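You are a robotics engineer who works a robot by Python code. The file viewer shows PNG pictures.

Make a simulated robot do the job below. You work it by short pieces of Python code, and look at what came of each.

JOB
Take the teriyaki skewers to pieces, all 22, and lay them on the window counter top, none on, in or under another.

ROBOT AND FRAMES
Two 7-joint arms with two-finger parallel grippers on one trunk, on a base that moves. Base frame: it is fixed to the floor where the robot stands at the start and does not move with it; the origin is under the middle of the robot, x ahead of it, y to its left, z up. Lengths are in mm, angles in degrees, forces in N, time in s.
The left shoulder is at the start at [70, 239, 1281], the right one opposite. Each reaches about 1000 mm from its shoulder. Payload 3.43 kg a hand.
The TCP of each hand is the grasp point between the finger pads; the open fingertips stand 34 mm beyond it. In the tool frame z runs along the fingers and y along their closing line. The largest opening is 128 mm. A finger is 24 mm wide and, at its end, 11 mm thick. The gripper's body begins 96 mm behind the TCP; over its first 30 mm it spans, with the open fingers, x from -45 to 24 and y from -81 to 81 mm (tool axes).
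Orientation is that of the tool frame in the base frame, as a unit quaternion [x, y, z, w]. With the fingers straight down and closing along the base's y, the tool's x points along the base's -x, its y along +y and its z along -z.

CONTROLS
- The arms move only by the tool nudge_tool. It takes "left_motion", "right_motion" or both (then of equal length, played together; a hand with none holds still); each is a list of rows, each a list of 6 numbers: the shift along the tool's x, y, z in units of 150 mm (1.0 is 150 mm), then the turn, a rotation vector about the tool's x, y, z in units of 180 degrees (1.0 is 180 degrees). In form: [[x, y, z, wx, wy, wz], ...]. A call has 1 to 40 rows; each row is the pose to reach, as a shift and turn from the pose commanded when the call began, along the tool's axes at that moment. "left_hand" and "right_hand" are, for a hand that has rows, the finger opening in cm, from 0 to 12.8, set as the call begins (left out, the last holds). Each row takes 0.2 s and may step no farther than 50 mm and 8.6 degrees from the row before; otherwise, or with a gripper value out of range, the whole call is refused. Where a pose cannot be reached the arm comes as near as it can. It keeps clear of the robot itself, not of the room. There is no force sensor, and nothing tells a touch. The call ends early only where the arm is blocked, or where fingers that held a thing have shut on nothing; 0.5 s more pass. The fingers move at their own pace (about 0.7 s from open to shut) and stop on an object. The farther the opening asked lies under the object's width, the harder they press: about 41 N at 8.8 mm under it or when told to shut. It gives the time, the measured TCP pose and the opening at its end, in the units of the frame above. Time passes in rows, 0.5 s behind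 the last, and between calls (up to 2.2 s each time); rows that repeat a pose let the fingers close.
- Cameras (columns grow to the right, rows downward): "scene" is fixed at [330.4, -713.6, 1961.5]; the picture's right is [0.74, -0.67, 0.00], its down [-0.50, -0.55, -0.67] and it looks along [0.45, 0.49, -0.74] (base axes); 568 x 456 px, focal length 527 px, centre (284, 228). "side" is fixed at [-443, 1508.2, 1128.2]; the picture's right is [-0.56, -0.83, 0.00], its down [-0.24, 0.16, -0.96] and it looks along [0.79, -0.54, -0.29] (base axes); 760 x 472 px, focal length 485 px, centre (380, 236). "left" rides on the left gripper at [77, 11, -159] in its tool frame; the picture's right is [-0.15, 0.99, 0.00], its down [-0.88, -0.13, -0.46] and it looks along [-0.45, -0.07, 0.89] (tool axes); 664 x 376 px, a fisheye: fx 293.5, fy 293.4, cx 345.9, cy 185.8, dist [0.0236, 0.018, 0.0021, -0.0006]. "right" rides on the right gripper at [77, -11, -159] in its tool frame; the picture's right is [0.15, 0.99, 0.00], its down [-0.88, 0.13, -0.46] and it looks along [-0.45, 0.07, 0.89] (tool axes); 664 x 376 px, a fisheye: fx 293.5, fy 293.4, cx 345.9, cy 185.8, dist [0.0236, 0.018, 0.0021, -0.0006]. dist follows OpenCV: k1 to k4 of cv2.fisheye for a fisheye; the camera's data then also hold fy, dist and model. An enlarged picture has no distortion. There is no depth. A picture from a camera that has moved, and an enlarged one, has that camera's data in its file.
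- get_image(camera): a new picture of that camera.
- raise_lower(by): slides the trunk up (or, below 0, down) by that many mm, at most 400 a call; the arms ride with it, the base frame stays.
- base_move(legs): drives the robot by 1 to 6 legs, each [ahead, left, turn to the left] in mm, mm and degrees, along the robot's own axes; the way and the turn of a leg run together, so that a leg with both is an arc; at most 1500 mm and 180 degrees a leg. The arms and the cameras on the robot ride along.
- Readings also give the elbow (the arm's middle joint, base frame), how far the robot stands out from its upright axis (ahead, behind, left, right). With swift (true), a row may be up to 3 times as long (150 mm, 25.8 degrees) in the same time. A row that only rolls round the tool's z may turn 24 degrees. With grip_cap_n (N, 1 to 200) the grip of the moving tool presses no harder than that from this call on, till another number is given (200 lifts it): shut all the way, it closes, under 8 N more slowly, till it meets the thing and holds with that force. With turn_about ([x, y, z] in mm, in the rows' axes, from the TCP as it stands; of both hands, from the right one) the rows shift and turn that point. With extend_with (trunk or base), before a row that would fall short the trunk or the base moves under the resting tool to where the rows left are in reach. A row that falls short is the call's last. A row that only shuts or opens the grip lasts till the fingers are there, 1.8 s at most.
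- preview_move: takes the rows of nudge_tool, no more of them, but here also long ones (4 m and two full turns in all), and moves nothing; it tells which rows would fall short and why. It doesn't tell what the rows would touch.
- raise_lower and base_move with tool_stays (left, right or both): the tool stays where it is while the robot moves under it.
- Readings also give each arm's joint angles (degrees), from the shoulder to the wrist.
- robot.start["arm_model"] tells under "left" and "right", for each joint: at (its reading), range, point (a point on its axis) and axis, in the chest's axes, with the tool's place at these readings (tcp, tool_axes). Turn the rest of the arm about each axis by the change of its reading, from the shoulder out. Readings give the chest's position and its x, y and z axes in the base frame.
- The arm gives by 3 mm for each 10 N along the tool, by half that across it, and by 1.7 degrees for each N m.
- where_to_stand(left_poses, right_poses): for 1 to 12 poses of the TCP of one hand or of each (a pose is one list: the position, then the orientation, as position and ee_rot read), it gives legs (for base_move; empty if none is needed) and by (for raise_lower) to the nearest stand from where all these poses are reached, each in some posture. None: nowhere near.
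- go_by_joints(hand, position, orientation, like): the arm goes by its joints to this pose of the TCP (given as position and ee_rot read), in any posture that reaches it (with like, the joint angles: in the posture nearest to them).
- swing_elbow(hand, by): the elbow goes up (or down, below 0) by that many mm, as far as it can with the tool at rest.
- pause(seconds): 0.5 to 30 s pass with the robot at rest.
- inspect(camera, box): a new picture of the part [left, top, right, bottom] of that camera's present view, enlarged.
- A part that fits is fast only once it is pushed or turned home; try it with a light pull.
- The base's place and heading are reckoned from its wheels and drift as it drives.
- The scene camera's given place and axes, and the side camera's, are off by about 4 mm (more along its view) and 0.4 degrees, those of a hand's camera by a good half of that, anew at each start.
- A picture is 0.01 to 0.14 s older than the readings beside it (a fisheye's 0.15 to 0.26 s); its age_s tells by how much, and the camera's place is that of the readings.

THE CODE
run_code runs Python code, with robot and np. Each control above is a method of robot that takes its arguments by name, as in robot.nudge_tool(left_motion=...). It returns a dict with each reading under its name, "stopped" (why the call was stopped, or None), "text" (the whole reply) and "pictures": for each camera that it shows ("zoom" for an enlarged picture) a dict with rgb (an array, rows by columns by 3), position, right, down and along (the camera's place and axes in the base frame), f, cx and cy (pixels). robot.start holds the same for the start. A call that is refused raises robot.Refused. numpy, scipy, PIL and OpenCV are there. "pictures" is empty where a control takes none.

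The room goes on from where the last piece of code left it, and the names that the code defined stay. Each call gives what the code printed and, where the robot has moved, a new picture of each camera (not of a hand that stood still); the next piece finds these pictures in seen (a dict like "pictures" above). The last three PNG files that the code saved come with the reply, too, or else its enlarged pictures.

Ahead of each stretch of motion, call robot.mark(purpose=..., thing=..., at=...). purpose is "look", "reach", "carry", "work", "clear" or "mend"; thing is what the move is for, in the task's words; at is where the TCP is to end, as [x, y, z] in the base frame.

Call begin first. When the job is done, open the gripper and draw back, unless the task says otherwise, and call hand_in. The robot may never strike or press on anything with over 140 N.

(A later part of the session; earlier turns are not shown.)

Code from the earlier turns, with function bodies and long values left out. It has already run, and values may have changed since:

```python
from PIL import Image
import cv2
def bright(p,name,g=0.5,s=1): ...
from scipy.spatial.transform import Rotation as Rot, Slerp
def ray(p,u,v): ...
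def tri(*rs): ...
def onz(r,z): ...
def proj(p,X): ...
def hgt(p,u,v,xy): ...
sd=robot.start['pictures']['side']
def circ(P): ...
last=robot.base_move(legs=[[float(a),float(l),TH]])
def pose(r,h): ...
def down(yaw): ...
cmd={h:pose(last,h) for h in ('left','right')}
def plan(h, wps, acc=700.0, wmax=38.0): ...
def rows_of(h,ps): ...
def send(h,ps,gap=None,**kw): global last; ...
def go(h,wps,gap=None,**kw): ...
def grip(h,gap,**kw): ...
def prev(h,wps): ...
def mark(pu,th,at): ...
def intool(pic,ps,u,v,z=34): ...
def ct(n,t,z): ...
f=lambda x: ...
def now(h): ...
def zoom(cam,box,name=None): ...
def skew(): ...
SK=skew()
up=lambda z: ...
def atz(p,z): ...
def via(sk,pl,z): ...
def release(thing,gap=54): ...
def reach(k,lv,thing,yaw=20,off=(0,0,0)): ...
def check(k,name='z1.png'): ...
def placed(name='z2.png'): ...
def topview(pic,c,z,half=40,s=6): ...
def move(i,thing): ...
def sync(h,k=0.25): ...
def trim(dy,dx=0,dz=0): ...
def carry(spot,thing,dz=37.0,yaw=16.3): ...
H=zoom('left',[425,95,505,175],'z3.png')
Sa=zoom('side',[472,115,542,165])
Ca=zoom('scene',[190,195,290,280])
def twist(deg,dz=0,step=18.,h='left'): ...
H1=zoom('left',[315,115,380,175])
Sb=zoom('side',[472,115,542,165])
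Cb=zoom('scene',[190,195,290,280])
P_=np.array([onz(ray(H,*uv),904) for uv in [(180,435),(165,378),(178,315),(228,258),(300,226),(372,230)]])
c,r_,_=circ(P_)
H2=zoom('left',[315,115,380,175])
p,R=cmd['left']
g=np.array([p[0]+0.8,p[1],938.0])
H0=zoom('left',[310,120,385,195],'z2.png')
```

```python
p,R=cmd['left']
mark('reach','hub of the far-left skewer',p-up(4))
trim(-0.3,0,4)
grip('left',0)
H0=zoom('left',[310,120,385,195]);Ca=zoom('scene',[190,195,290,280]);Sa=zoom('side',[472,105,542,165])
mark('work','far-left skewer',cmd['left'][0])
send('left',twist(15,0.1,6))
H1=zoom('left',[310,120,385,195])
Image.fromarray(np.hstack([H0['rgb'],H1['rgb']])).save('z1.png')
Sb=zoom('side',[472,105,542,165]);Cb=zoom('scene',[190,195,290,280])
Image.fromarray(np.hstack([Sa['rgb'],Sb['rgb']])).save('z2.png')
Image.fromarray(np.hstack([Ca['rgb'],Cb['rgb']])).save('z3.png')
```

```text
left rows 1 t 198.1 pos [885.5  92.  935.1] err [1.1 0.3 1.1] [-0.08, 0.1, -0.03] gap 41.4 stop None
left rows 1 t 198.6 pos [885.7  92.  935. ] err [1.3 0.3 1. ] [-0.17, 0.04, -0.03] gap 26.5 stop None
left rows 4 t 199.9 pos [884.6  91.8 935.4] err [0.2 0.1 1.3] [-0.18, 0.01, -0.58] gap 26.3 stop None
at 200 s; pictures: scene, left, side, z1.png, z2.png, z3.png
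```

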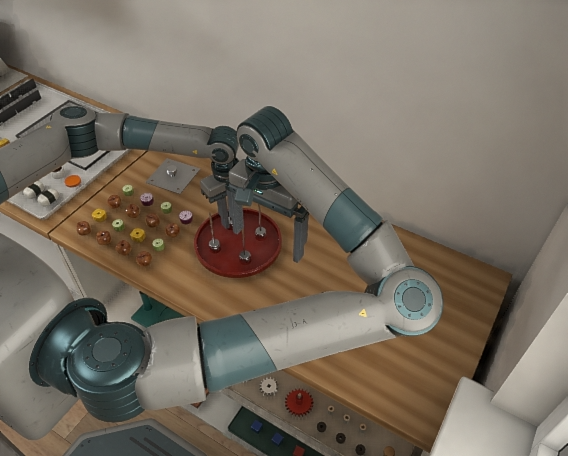

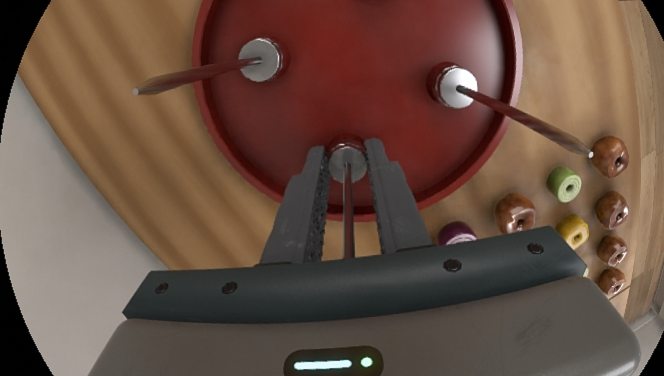

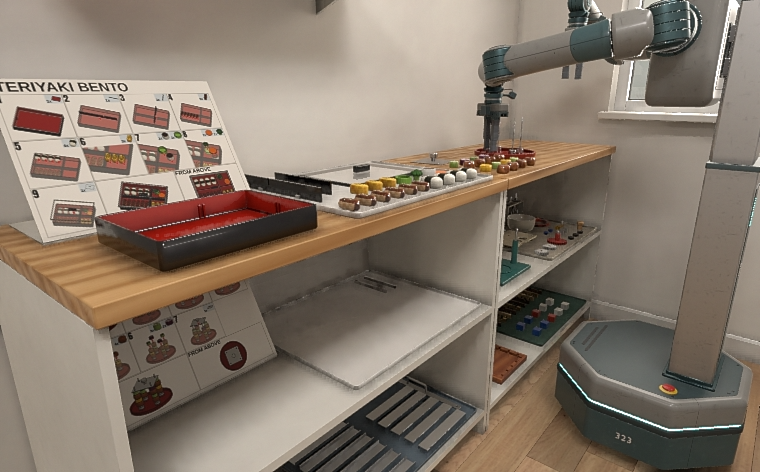

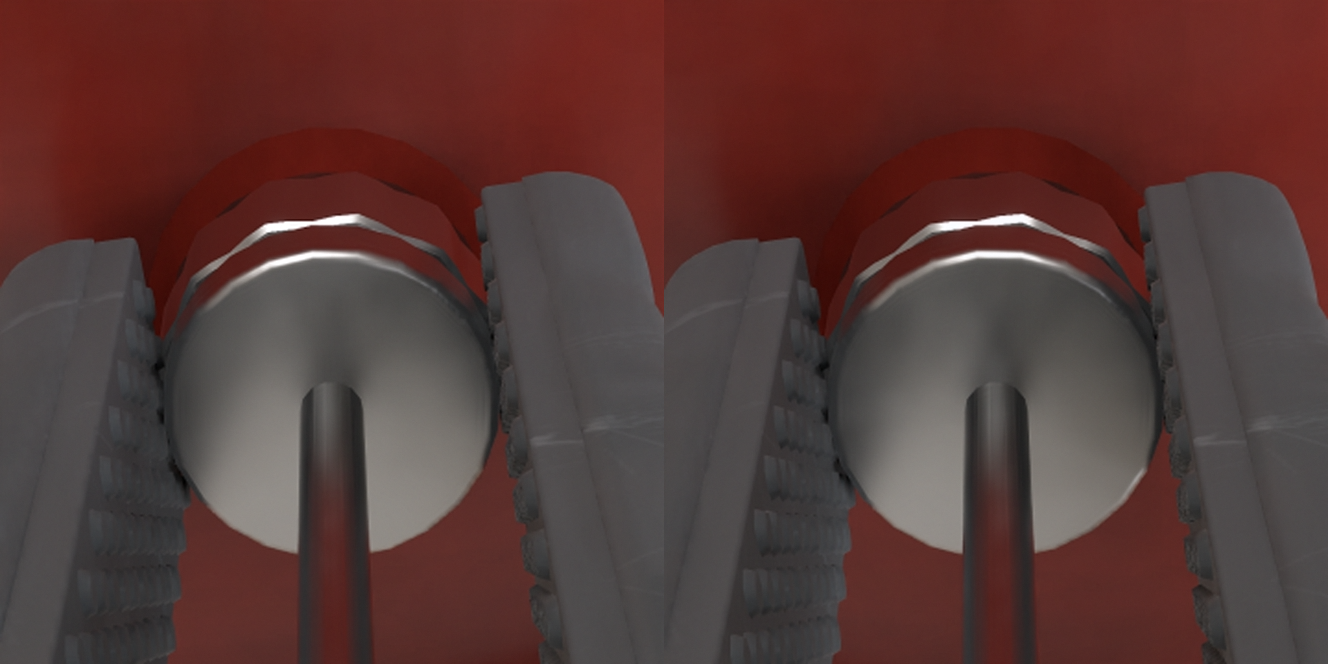

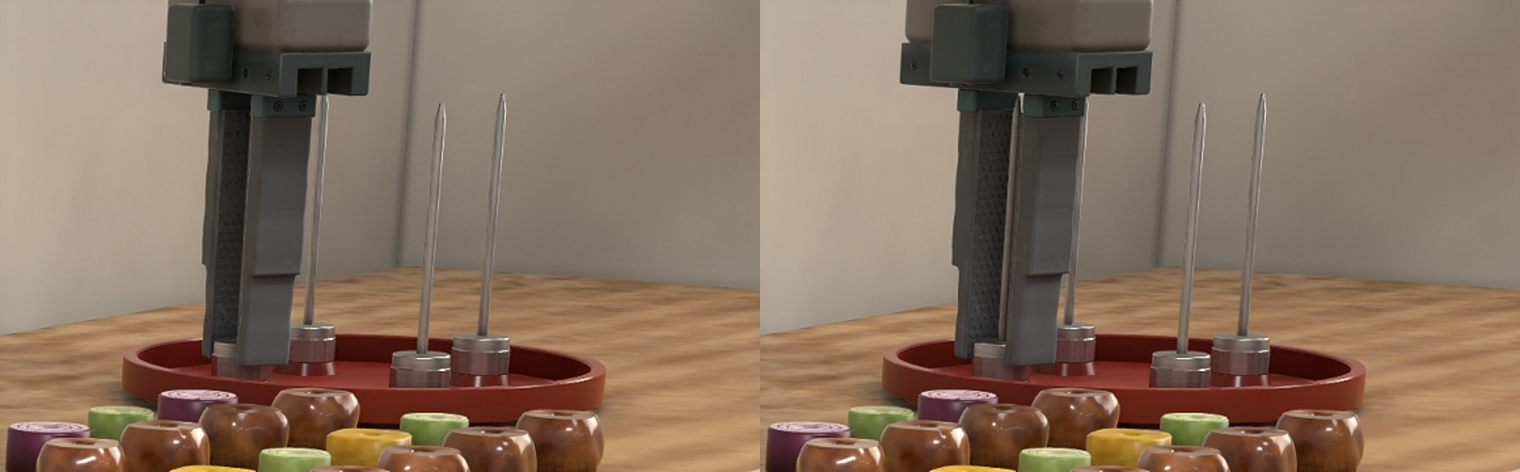

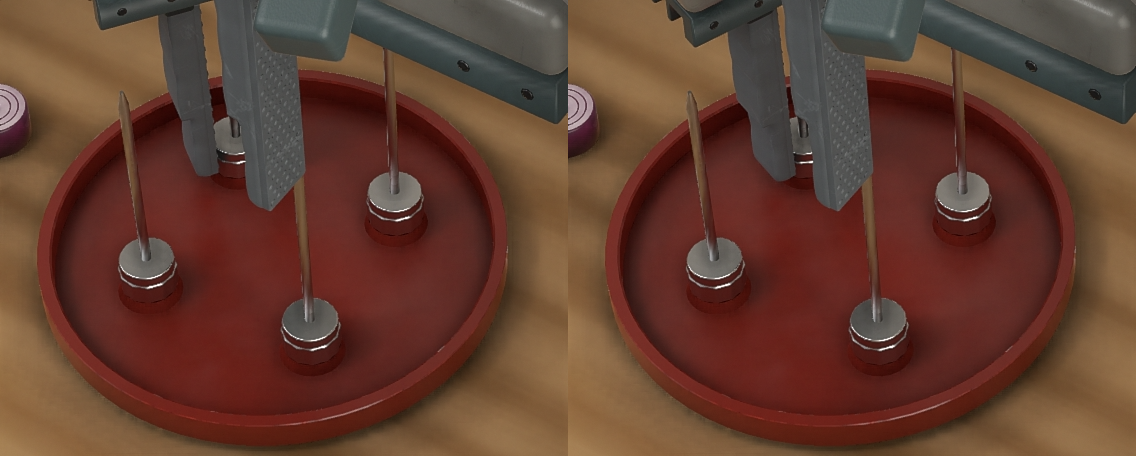

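```python
def hubview(k='A'):
    Hn=zoom('left',[310,120,385,195])
    u,v=proj(sd,atz(SK[k],900)+[0,8,-4])[0];S=zoom('side',[int(u-18),int(v-14),int(u+18),int(v+12)])
    Cb=zoom('scene',[190,195,290,280])
    Image.fromarray(np.hstack([Hn['rgb'],cv2.resize(S['rgb'][:,110:650],(760,664))])).save('z1.png')
    Image.fromarray(np.hstack([Ca['rgb'],Cb['rgb']])).save('z2.png')
    return Hn
mark('work','far-left skewer',cmd['left'][0]+up(0.5))
send('left',twist(60,0.5,14))
H2=hubview()
```

```text
left rows 6 t 201.7 pos [887.9  93.4 935.4] err [3.5 1.7 0.8] [-0.15, -0.45, -0.0] gap 26.3 stop None
at 202 s; pictures: scene, left, side, z1.png, z2.png
```

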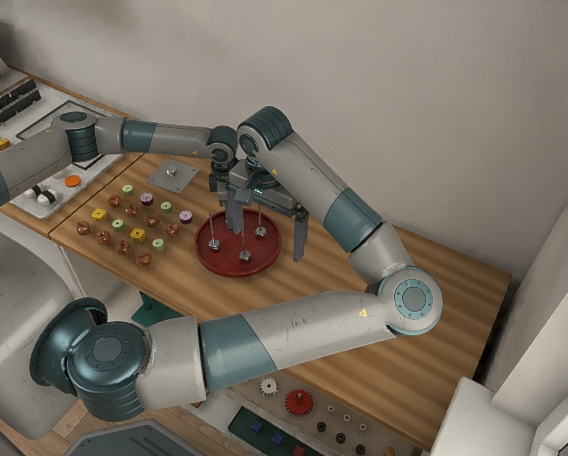

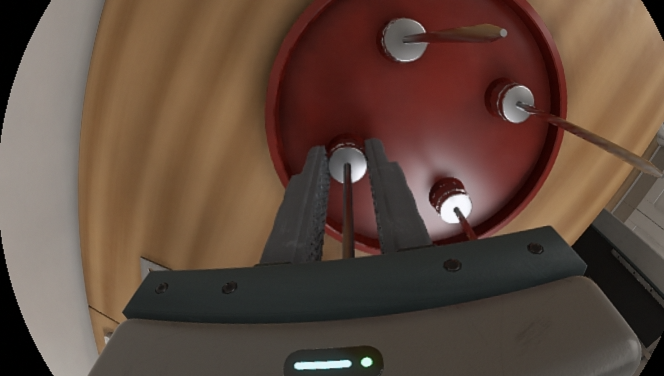

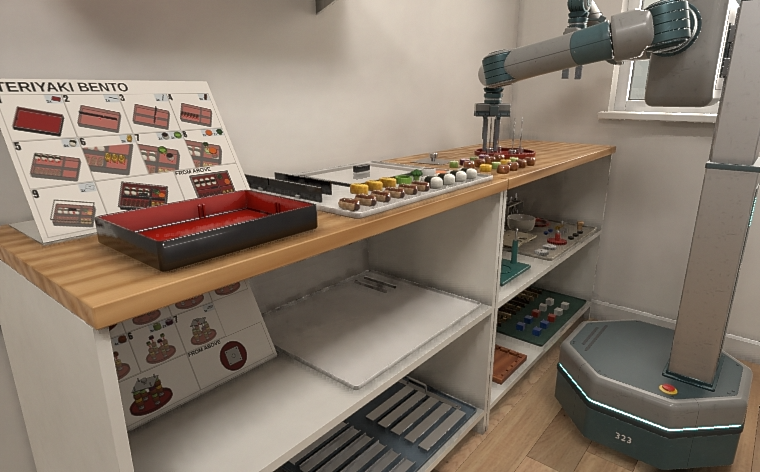

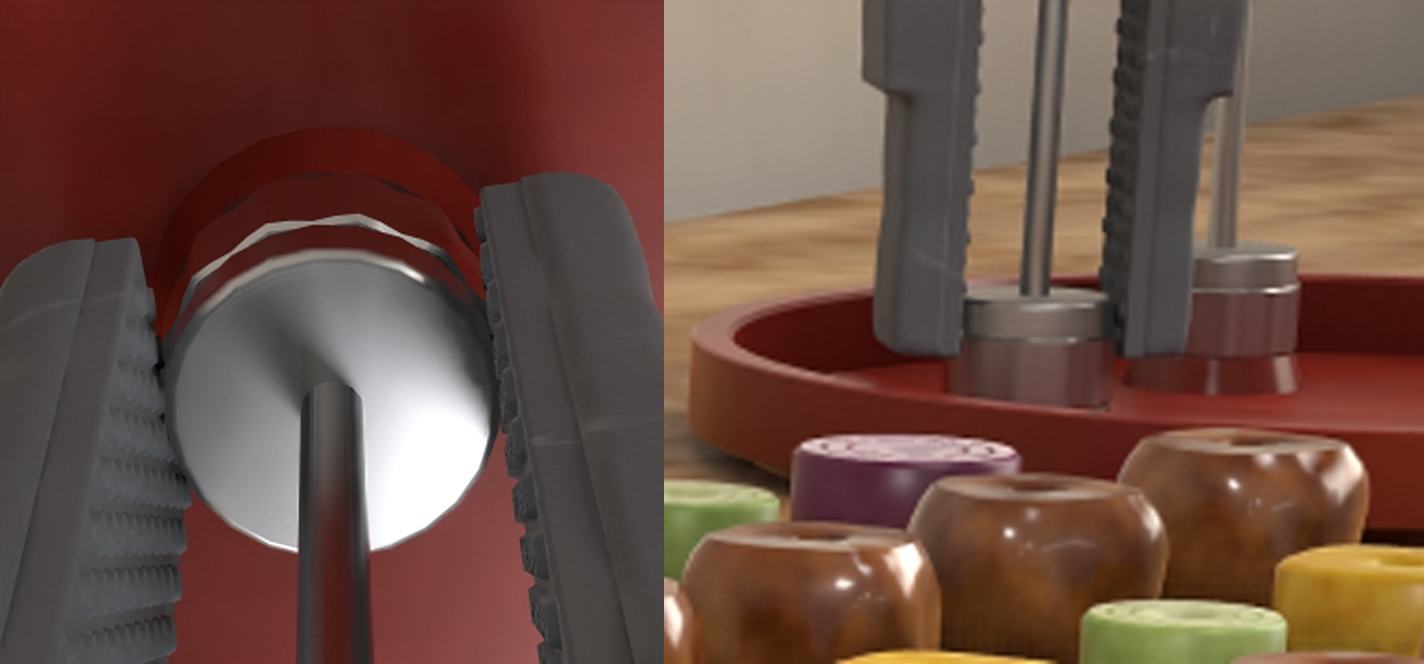

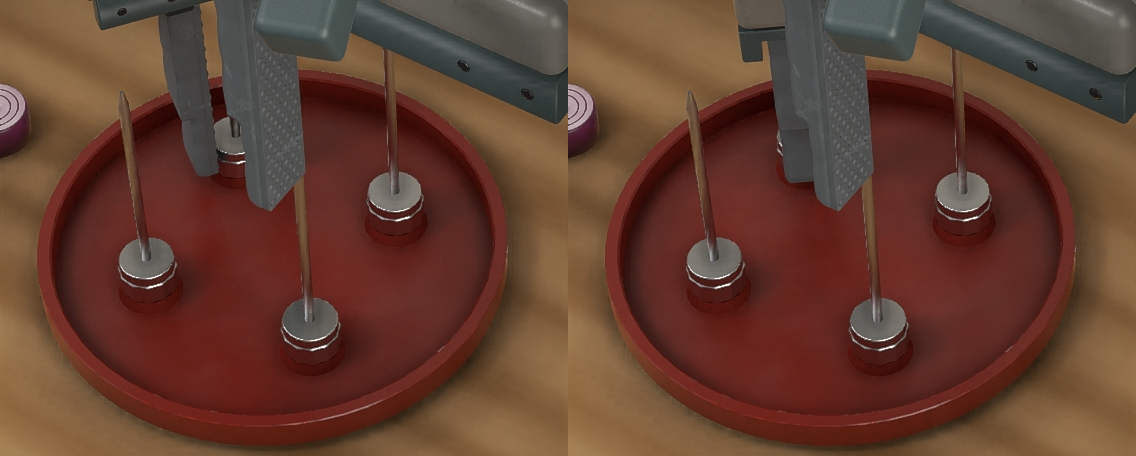

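```python
p,R=cmd['left']
mark('work','far-left skewer',p+up(4))
go('left',[(p+[0.8,0.3,4.5],None,15,0)])
H2=hubview()
```

```text
left rows 2 t 202.3 pos [886.   92.7 934.8] err [ 0.8  0.7 -4.3] [-0.15, -0.45, -0.0] gap 26.3 stop None
at 202 s; pictures: scene, side, z1.png, z2.png
```

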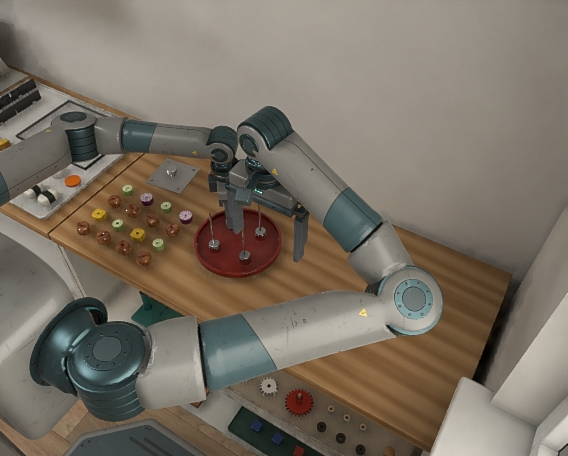

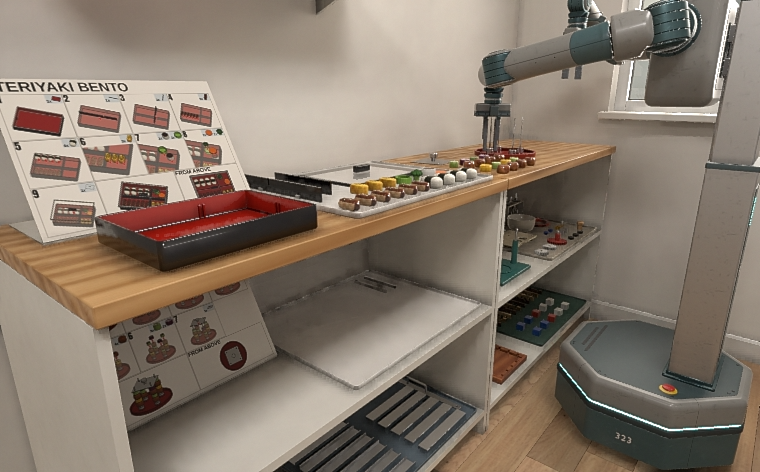

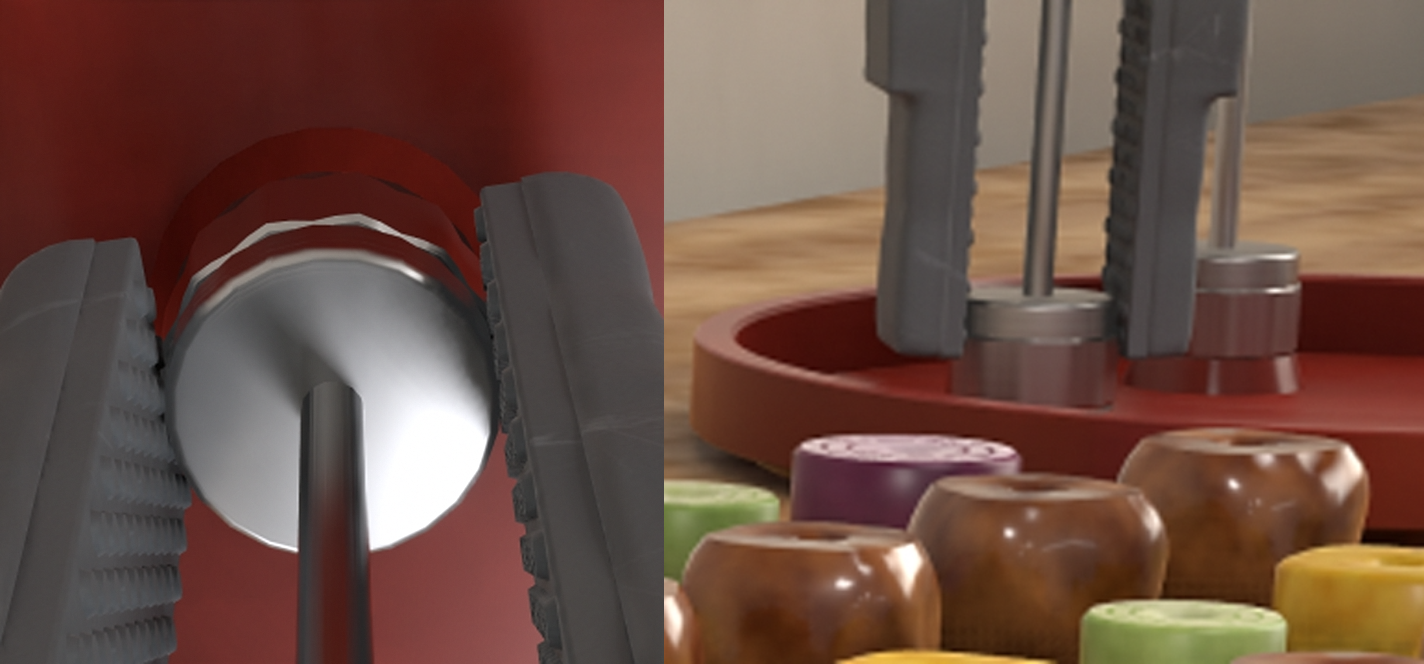

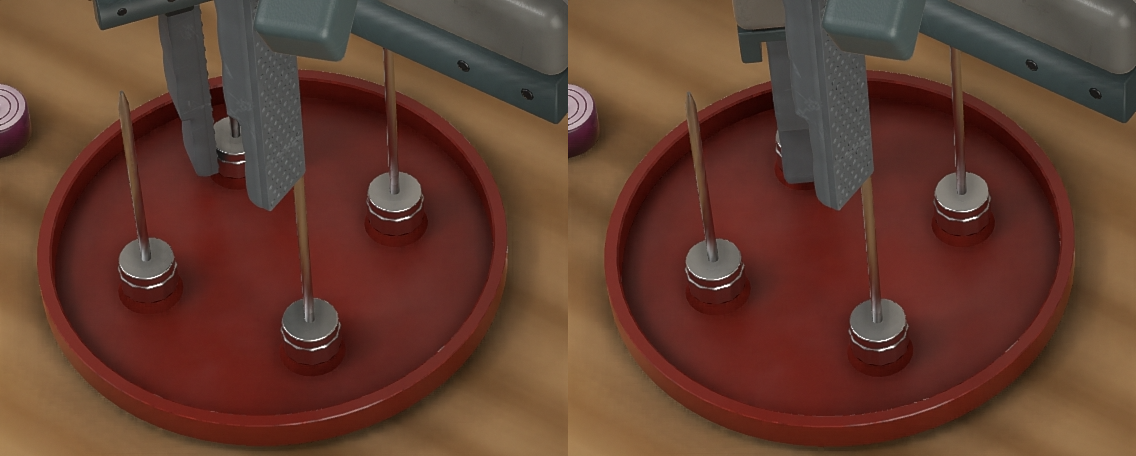

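```python
mark('work','far-left skewer',cmd['left'][0]-up(1.5))
send('left',twist(22,-1.5,9))
H2=hubview()
print(last['text'])
```

```text
left rows 4 t 203.7 pos [884.4  93.6 934.6] err [-0.8  1.6 -3. ] [0.08, -0.25, -0.14] gap 26.3 stop None
clock: 203.7
left_position: [884.4, 93.6, 934.6]
left_ee_rot: [0.992, -0.123, 0.002, -0.001]
left_finger_gap: 26.3
left_joint angles: [76.1, 12.6, -84.5, 78.3, -104.2, 89.4, 35.4]
left_elbow: [637.8, 329.9, 1185.9]
right_position: [762.5, -199.9, 1201.5]
right_ee_rot: [-0.136, 0.991, 0.0, -0.001]
right_finger_gap: 127.9
right_joint angles: [87.5, 47.0, -58.0, 125.5, -73.1, 115.2, -98.2]
right_elbow: [765.3, -503.9, 1289.8]
left joints allow a turn about the tool's z of: [200.0, -140.0]
trunk travel left (down, up): [-765.0, 175.0]
robot x, y, heading: [249.9, -89.9, 15.5]
stands out: [745.0, 299.0, 373.0, 617.0]
chest position: [257.9, -91.8, 1283.4]
chest axes: [[0.9632, 0.2687, -0.0055], [-0.2687, 0.9632, 0.0009], [0.0055, 0.0006, 1.0]]
at 204 s; pictures: scene, left, side, z1.png, z2.png
```

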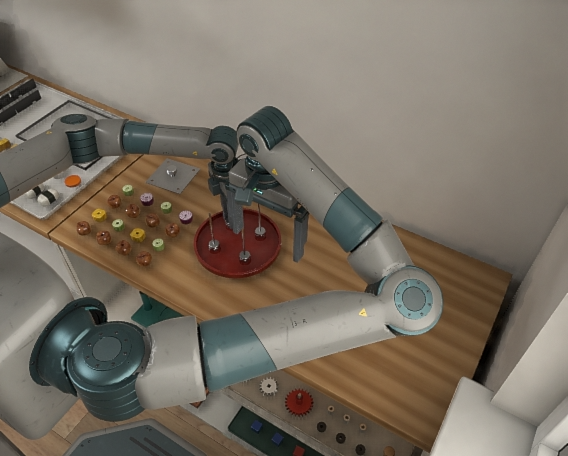

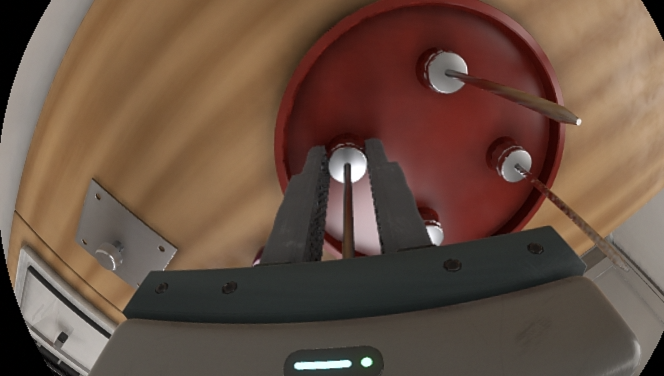

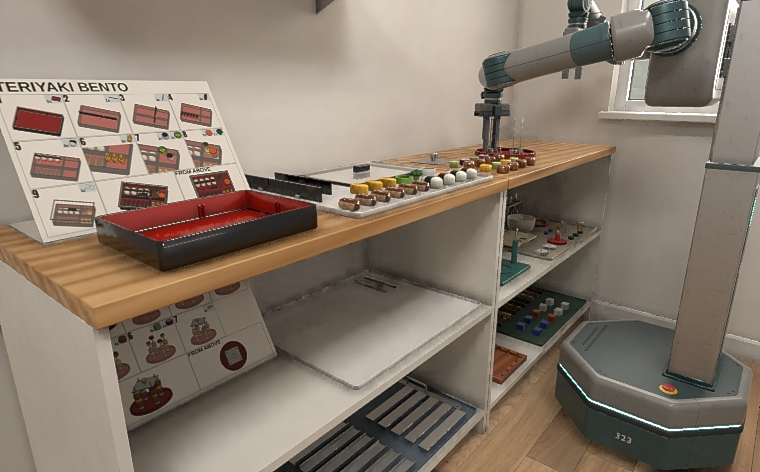

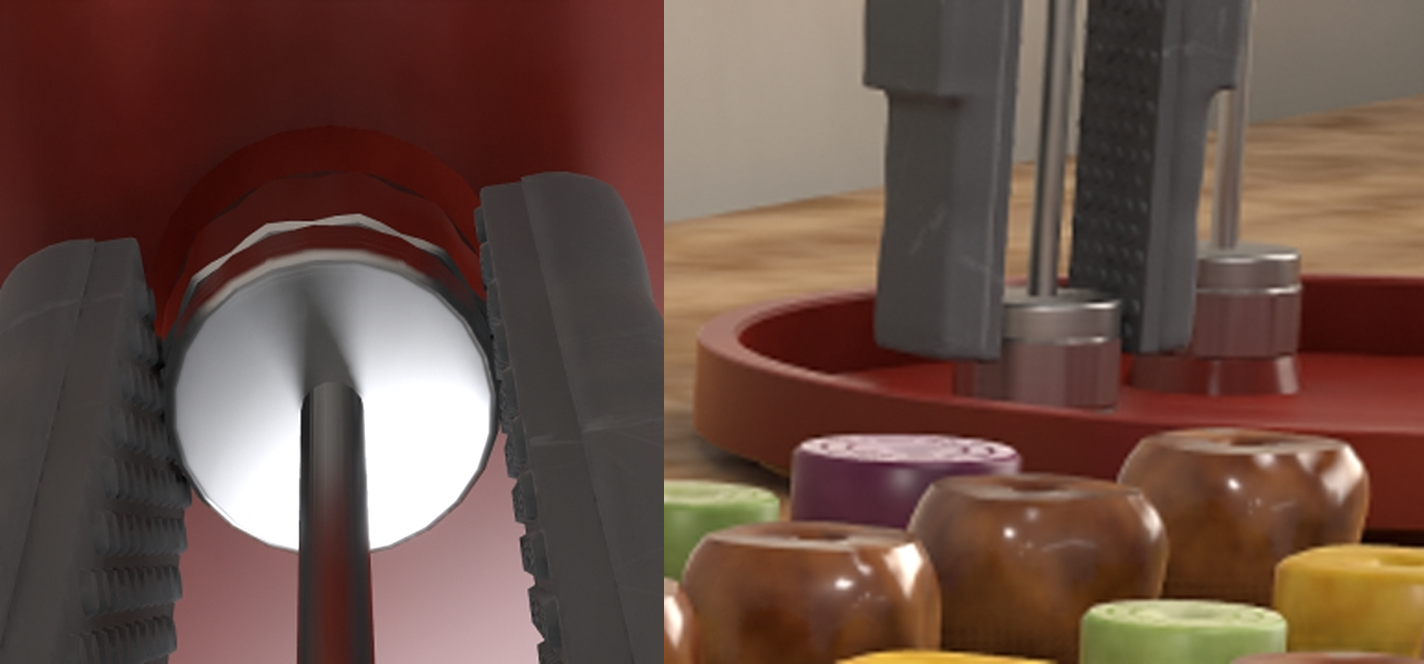

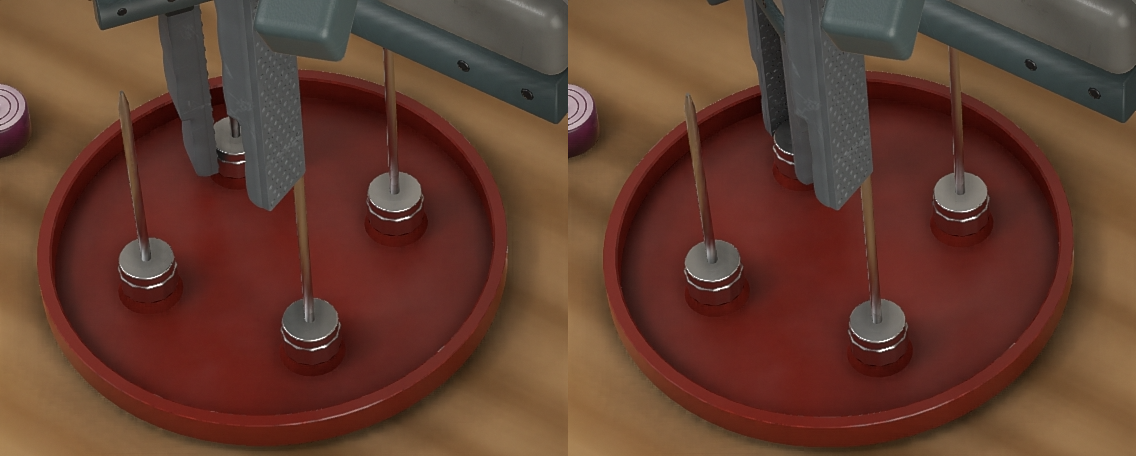

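```python
ps=twist(130,0.3,22)
print(robot.preview_move(left_motion=rows_of('left',ps))['text'])
mark('work','far-left skewer',ps[-1][0])
send('left',ps)
H3=hubview()
print(last['text'])
```

```text
every row is in reach
left rows 7 t 205.7 pos [885.   95.3 934.1] err [-0.2  3.3 -3.8] [0.45, 0.27, -0.02] gap 26.3 stop None
clock: 205.7
left_position: [885.0, 95.3, 934.1]
left_ee_rot: [0.53, 0.848, 0.002, -0.004]
left_finger_gap: 26.3
left_joint angles: [69.5, 11.2, -73.3, 78.1, -112.7, 97.7, 162.8]
left_elbow: [628.9, 317.3, 1144.3]
right_position: [761.9, -198.5, 1200.2]
right_ee_rot: [-0.136, 0.991, 0.0, -0.001]
right_finger_gap: 127.9
right_joint angles: [87.4, 47.0, -58.1, 125.4, -73.1, 115.2, -98.3]
right_elbow: [761.8, -501.6, 1286.9]
left joints allow a turn about the tool's z of: [330.0, -10.0]
trunk travel left (down, up): [-765.0, 175.0]
robot x, y, heading: [249.9, -89.9, 15.5]
stands out: [728.0, 299.0, 371.0, 616.0]
chest position: [256.8, -90.5, 1283.8]
chest axes: [[0.9632, 0.2686, -0.0046], [-0.2686, 0.9633, 0.0004], [0.0046, 0.0009, 1.0]]
at 206 s; pictures: scene, left, side, z1.png, z2.png
```

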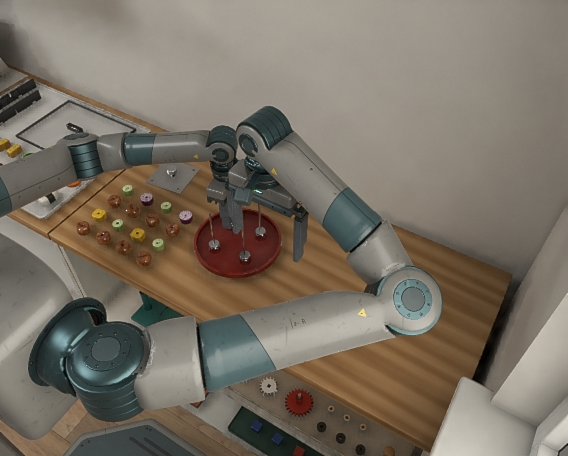

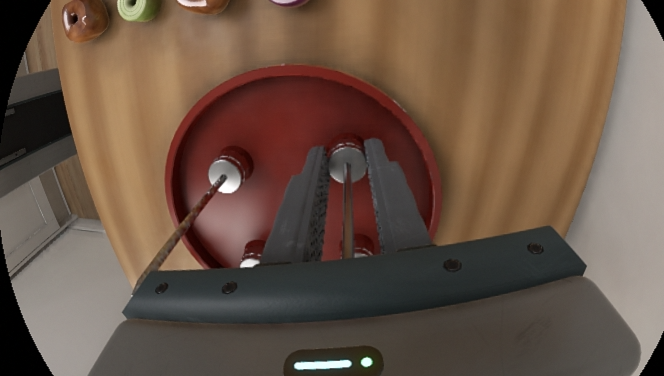

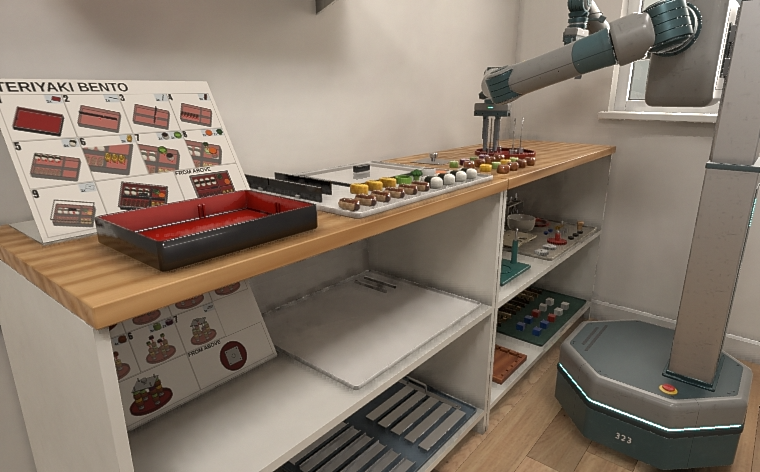

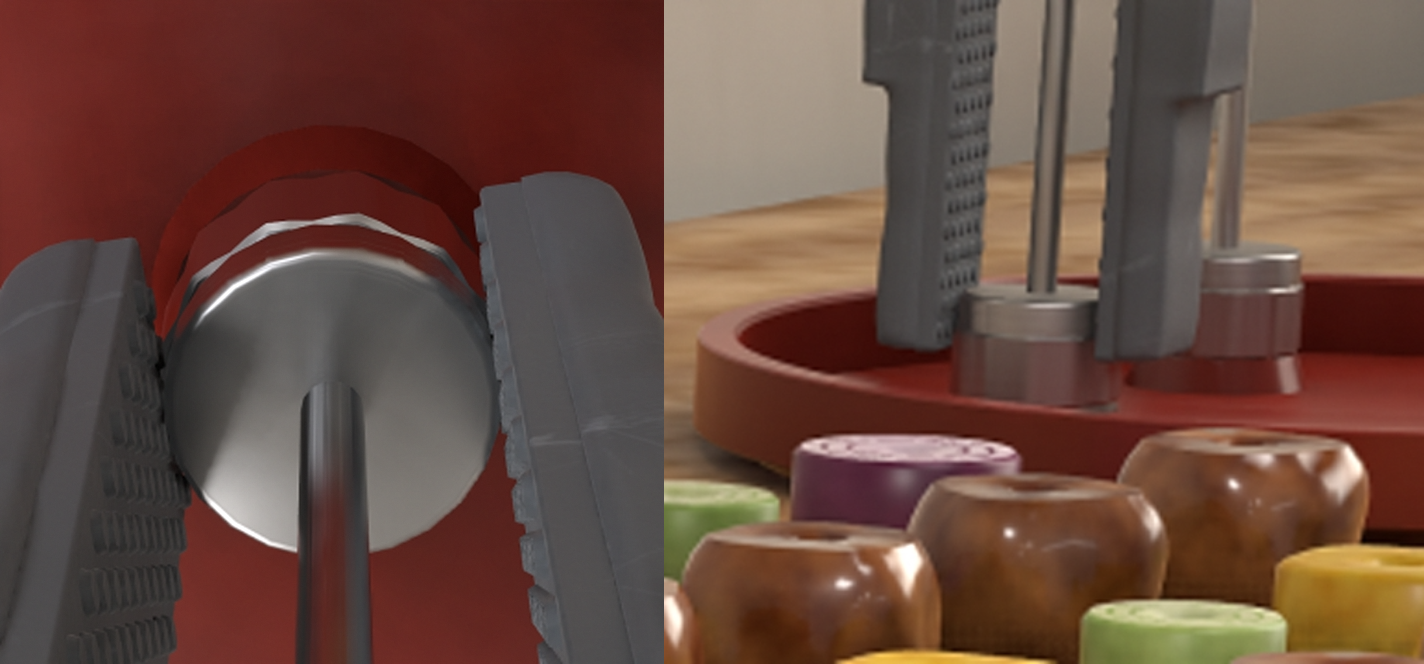

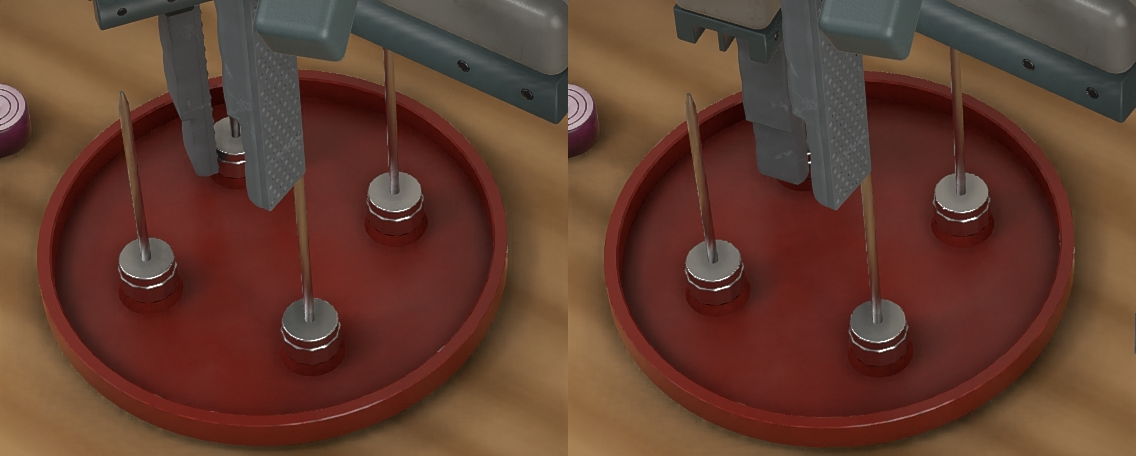

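```python
def sweep(deg,zf,step=23.5,dxy=(0,0)):
    p,R=cmd['left'];n=int(np.ceil(abs(deg)/step))+1
    w=np.ones(n);w[0]=w[-1]=0.5;fs=np.cumsum(w)/w.sum()
    return [(np.array([p[0]+dxy[0]*f,p[1]+dxy[1]*f,zf(f)]),Rot.from_euler('z',deg*f,degrees=True)*R) for f in fs]
def info(): print('  j',last['left_joint angles'],'elbow',last['left_elbow'],last.get("left joints allow a turn about the tool's z of"))
def rewind(thing,deg,z,dxy=(0,0)):
    p=cmd['left'][0];mark('work',thing,atz(p,z))
    grip('left',39)
    send('left',sweep(-deg,lambda f:p[2]+(z-p[2])*f**2,dxy=dxy));info()
def stroke(thing,deg,pitch=1.15,t0=1.2,t1=3.5):
    p=cmd['left'][0];zf=lambda f:p[2]+pitch*deg/360*f+t0*min(1,f*5)+(t1-t0)*max(0,(f-0.8)/0.2)
    mark('work',thing,atz(p,zf(1)))
    grip('left',0);assert 24<last['left_finger_gap']<29
    send('left',sweep(deg,zf));info()
rewind('far-left skewer',318,934.6,dxy=(0,0.6))
H4=hubview()
```

```text
left rows 1 t 206.4 pos [886.3  92.8 937.5] err [ 1.1  0.8 -0.4] [0.07, 0.1, 0.24] gap 39.3 stop None
left rows 15 t 210.0 pos [884.1  92.1 933.4] err [-1.1 -0.5 -1.2] [0.1, -0.12, 0.09] gap 39.3 stop None
  j [82.0, 12.6, -94.6, 78.1, -96.5, 82.1, -151.1] elbow [643.3, 329.6, 1221.6] [20.0, -330.0]
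at 210 s; pictures: scene, left, side, z1.png, z2.png
```

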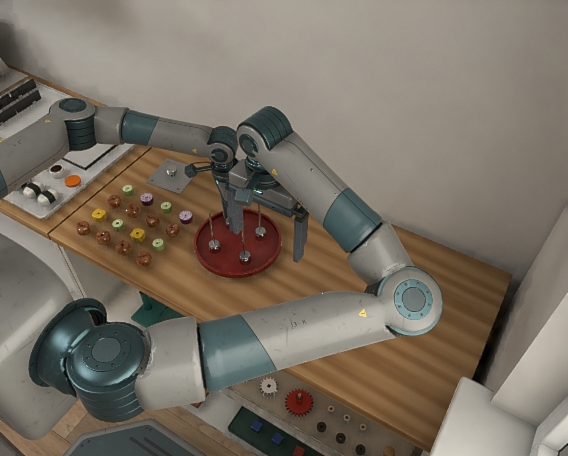

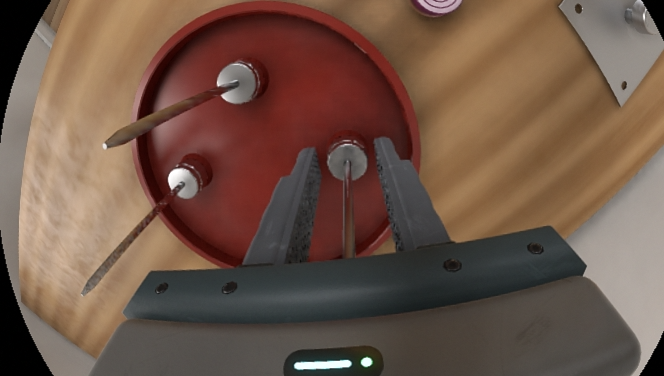

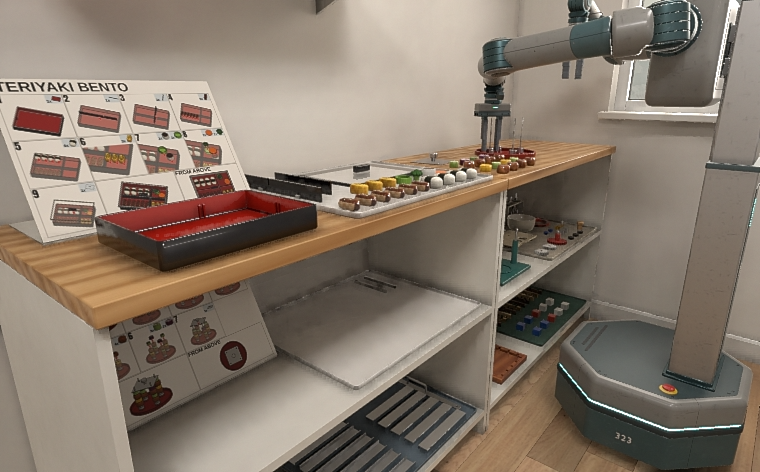

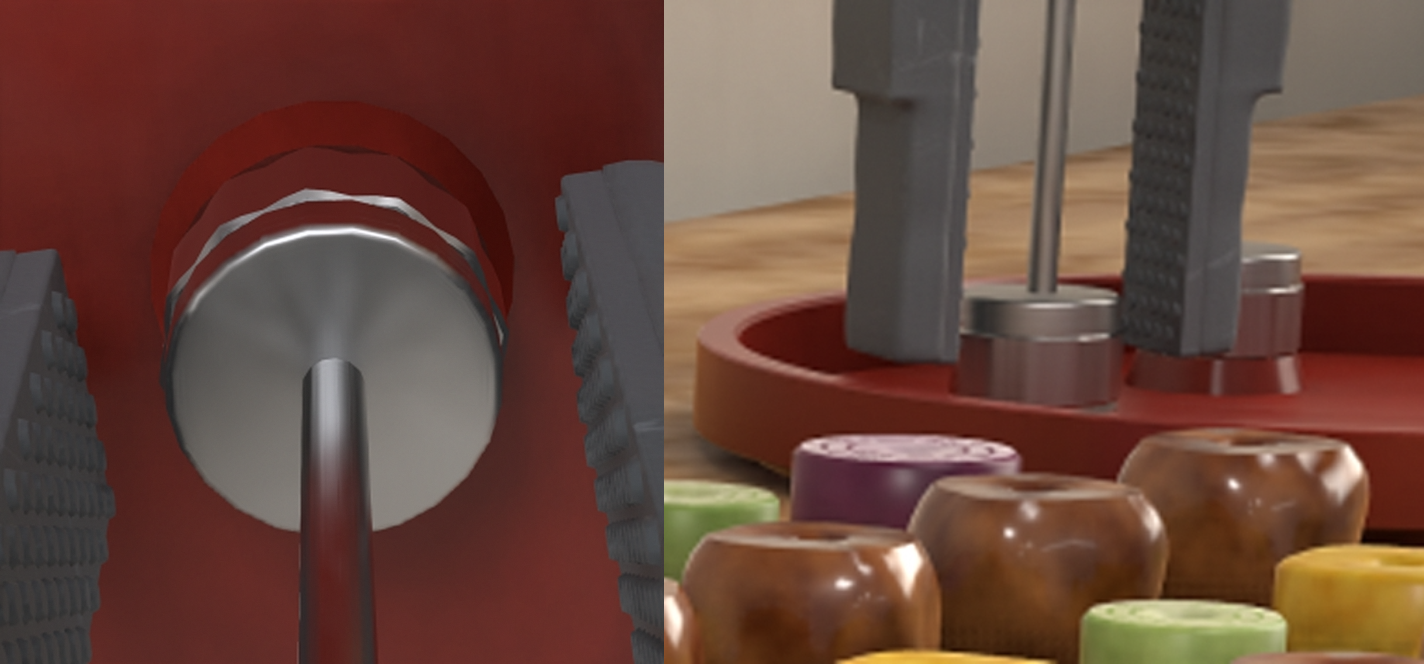

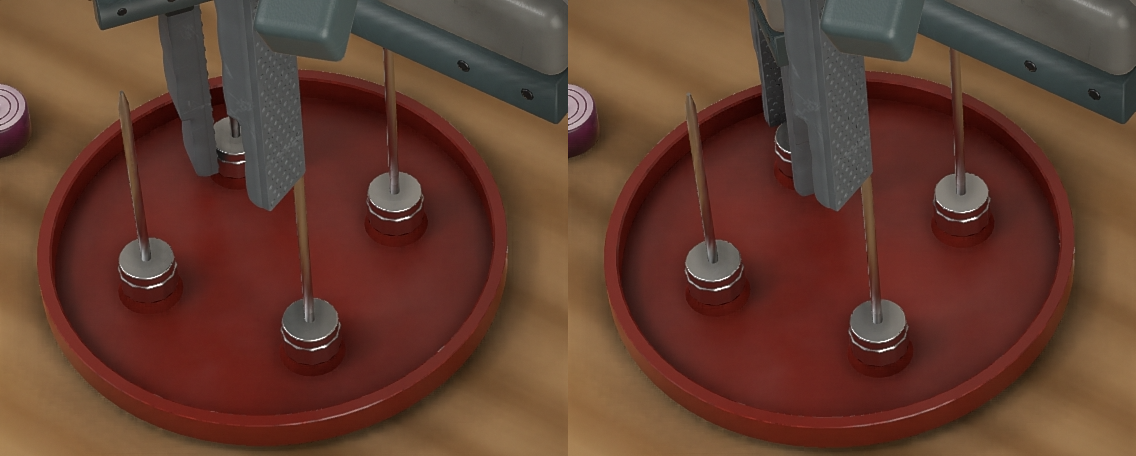

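```python
p,R=H4['pose'];print(proj(H4,p+R.apply([0,0,25])))
stroke('far-left skewer',320)
H5=hubview()
```

```text
[[319.2 384.2]]
left rows 1 t 210.5 pos [884.1  92.8 935.1] err [-1.1  0.2  0.5] [0.1, -0.12, 0.09] gap 26.6 stop None
left rows 15 t 214.2 pos [885.2  92.  936.4] err [ 0.  -0.6 -2.7] [-0.03, 0.16, -0.27] gap 26.6 stop None
  j [69.9, 11.3, -74.0, 78.1, -112.0, 96.9, 165.0] elbow [627.3, 317.6, 1147.5] [340.0, -20.0]
at 214 s; pictures: scene, left, side, z1.png, z2.png
```

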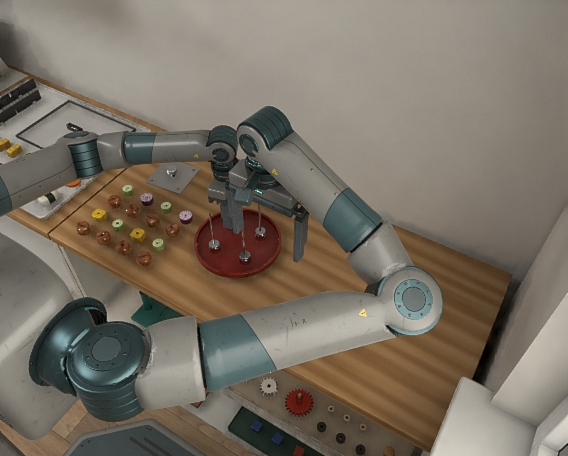

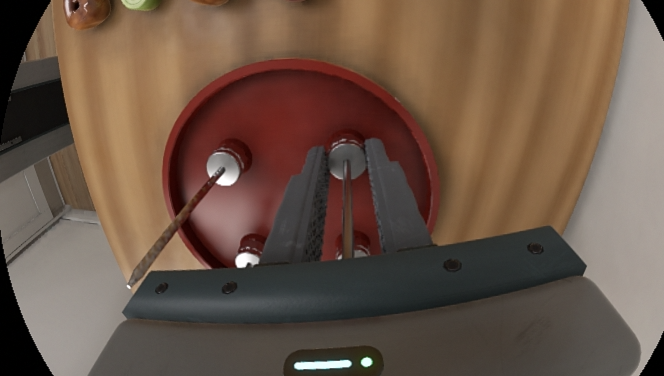

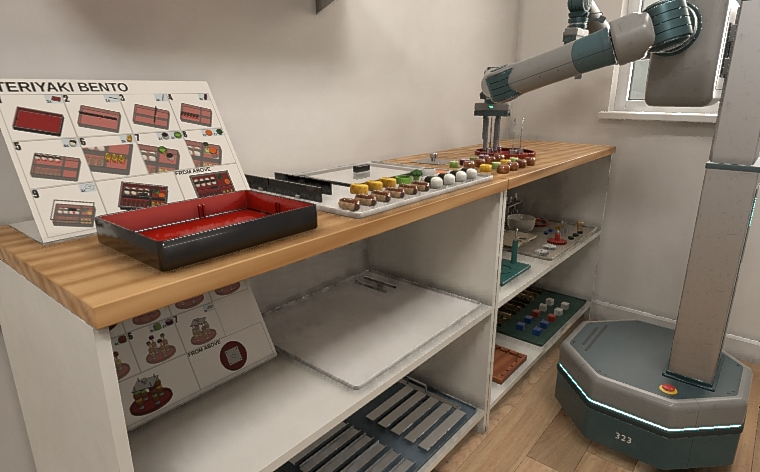

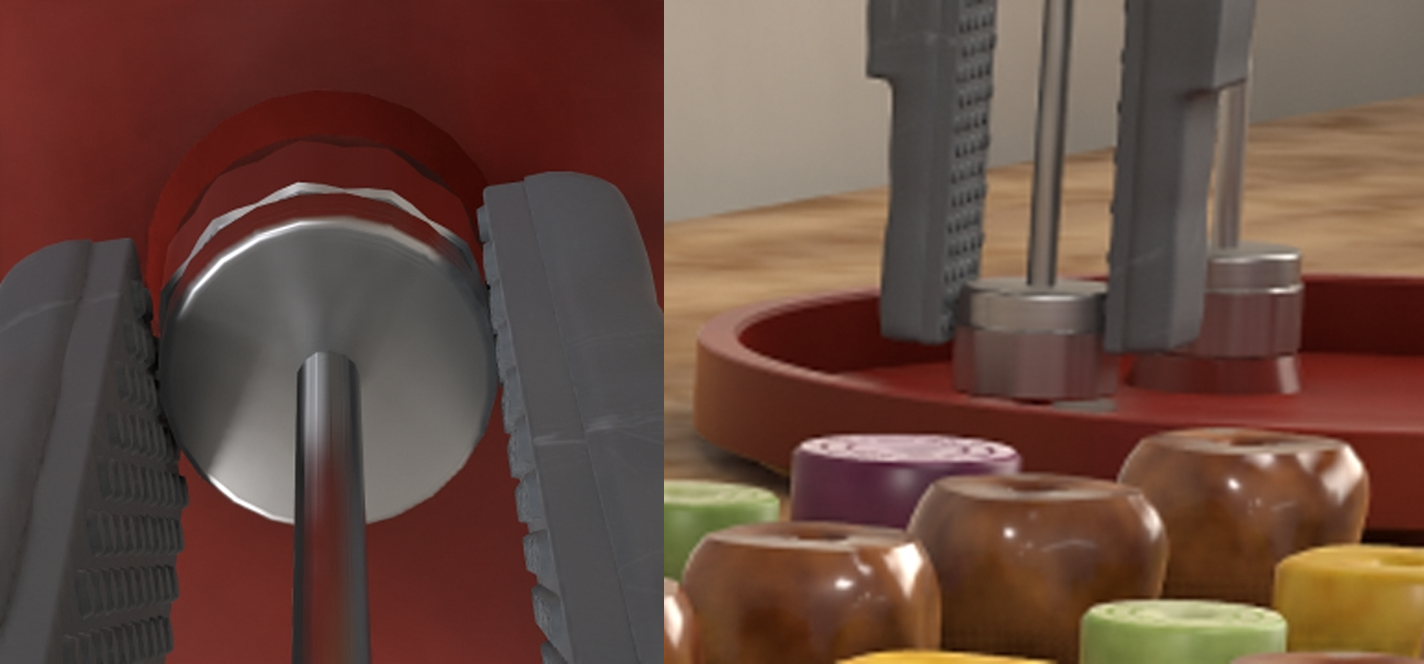

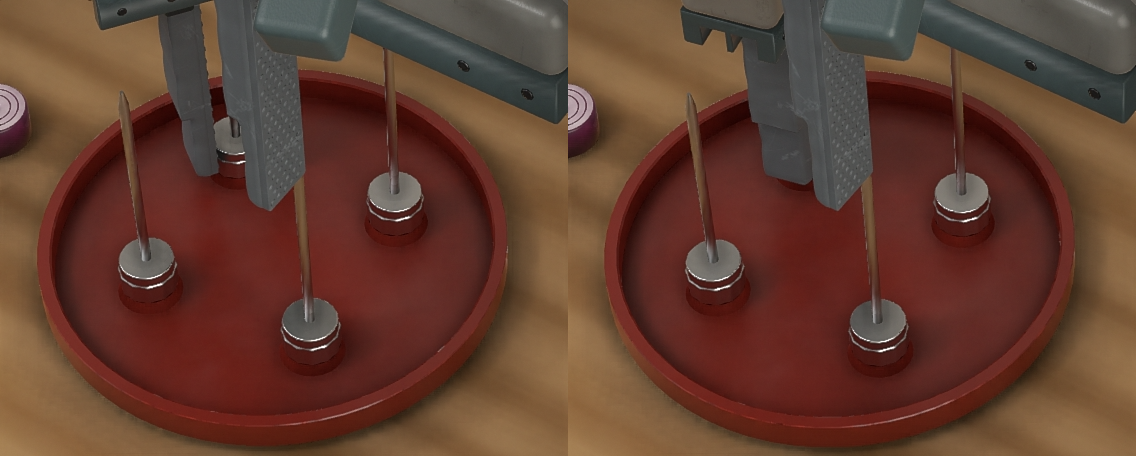

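```python
rewind('far-left skewer',322,935.6)
stroke('far-left skewer',322)
H5=hubview()
```

```text
left rows 1 t 214.9 pos [885.5  93.5 939.5] err [0.3 0.9 0.4] [-0.03, 0.16, -0.11] gap 38.9 stop None
left rows 15 t 218.5 pos [885.6  93.2 935.2] err [ 0.4  0.6 -0.4] [0.01, 0.01, 0.09] gap 38.9 stop None
  j [82.3, 12.5, -94.9, 78.1, -96.3, 81.9, -153.1] elbow [644.3, 327.3, 1225.5] [10.0, -330.0]
left rows 1 t 219.0 pos [886.   93.5 935.2] err [ 0.8  0.9 -0.4] [0.12, -0.01, 0.09] gap 27.0 stop None
left rows 15 t 222.7 pos [885.   92.8 937.3] err [-0.2  0.2 -2.8] [0.13, 0.2, -0.01] gap 27.0 stop None
  j [70.2, 11.3, -74.2, 78.1, -111.8, 96.9, 165.1] elbow [630.9, 318.4, 1149.3] [340.0, -20.0]
at 223 s; pictures: scene, side, z1.png, z2.png
```

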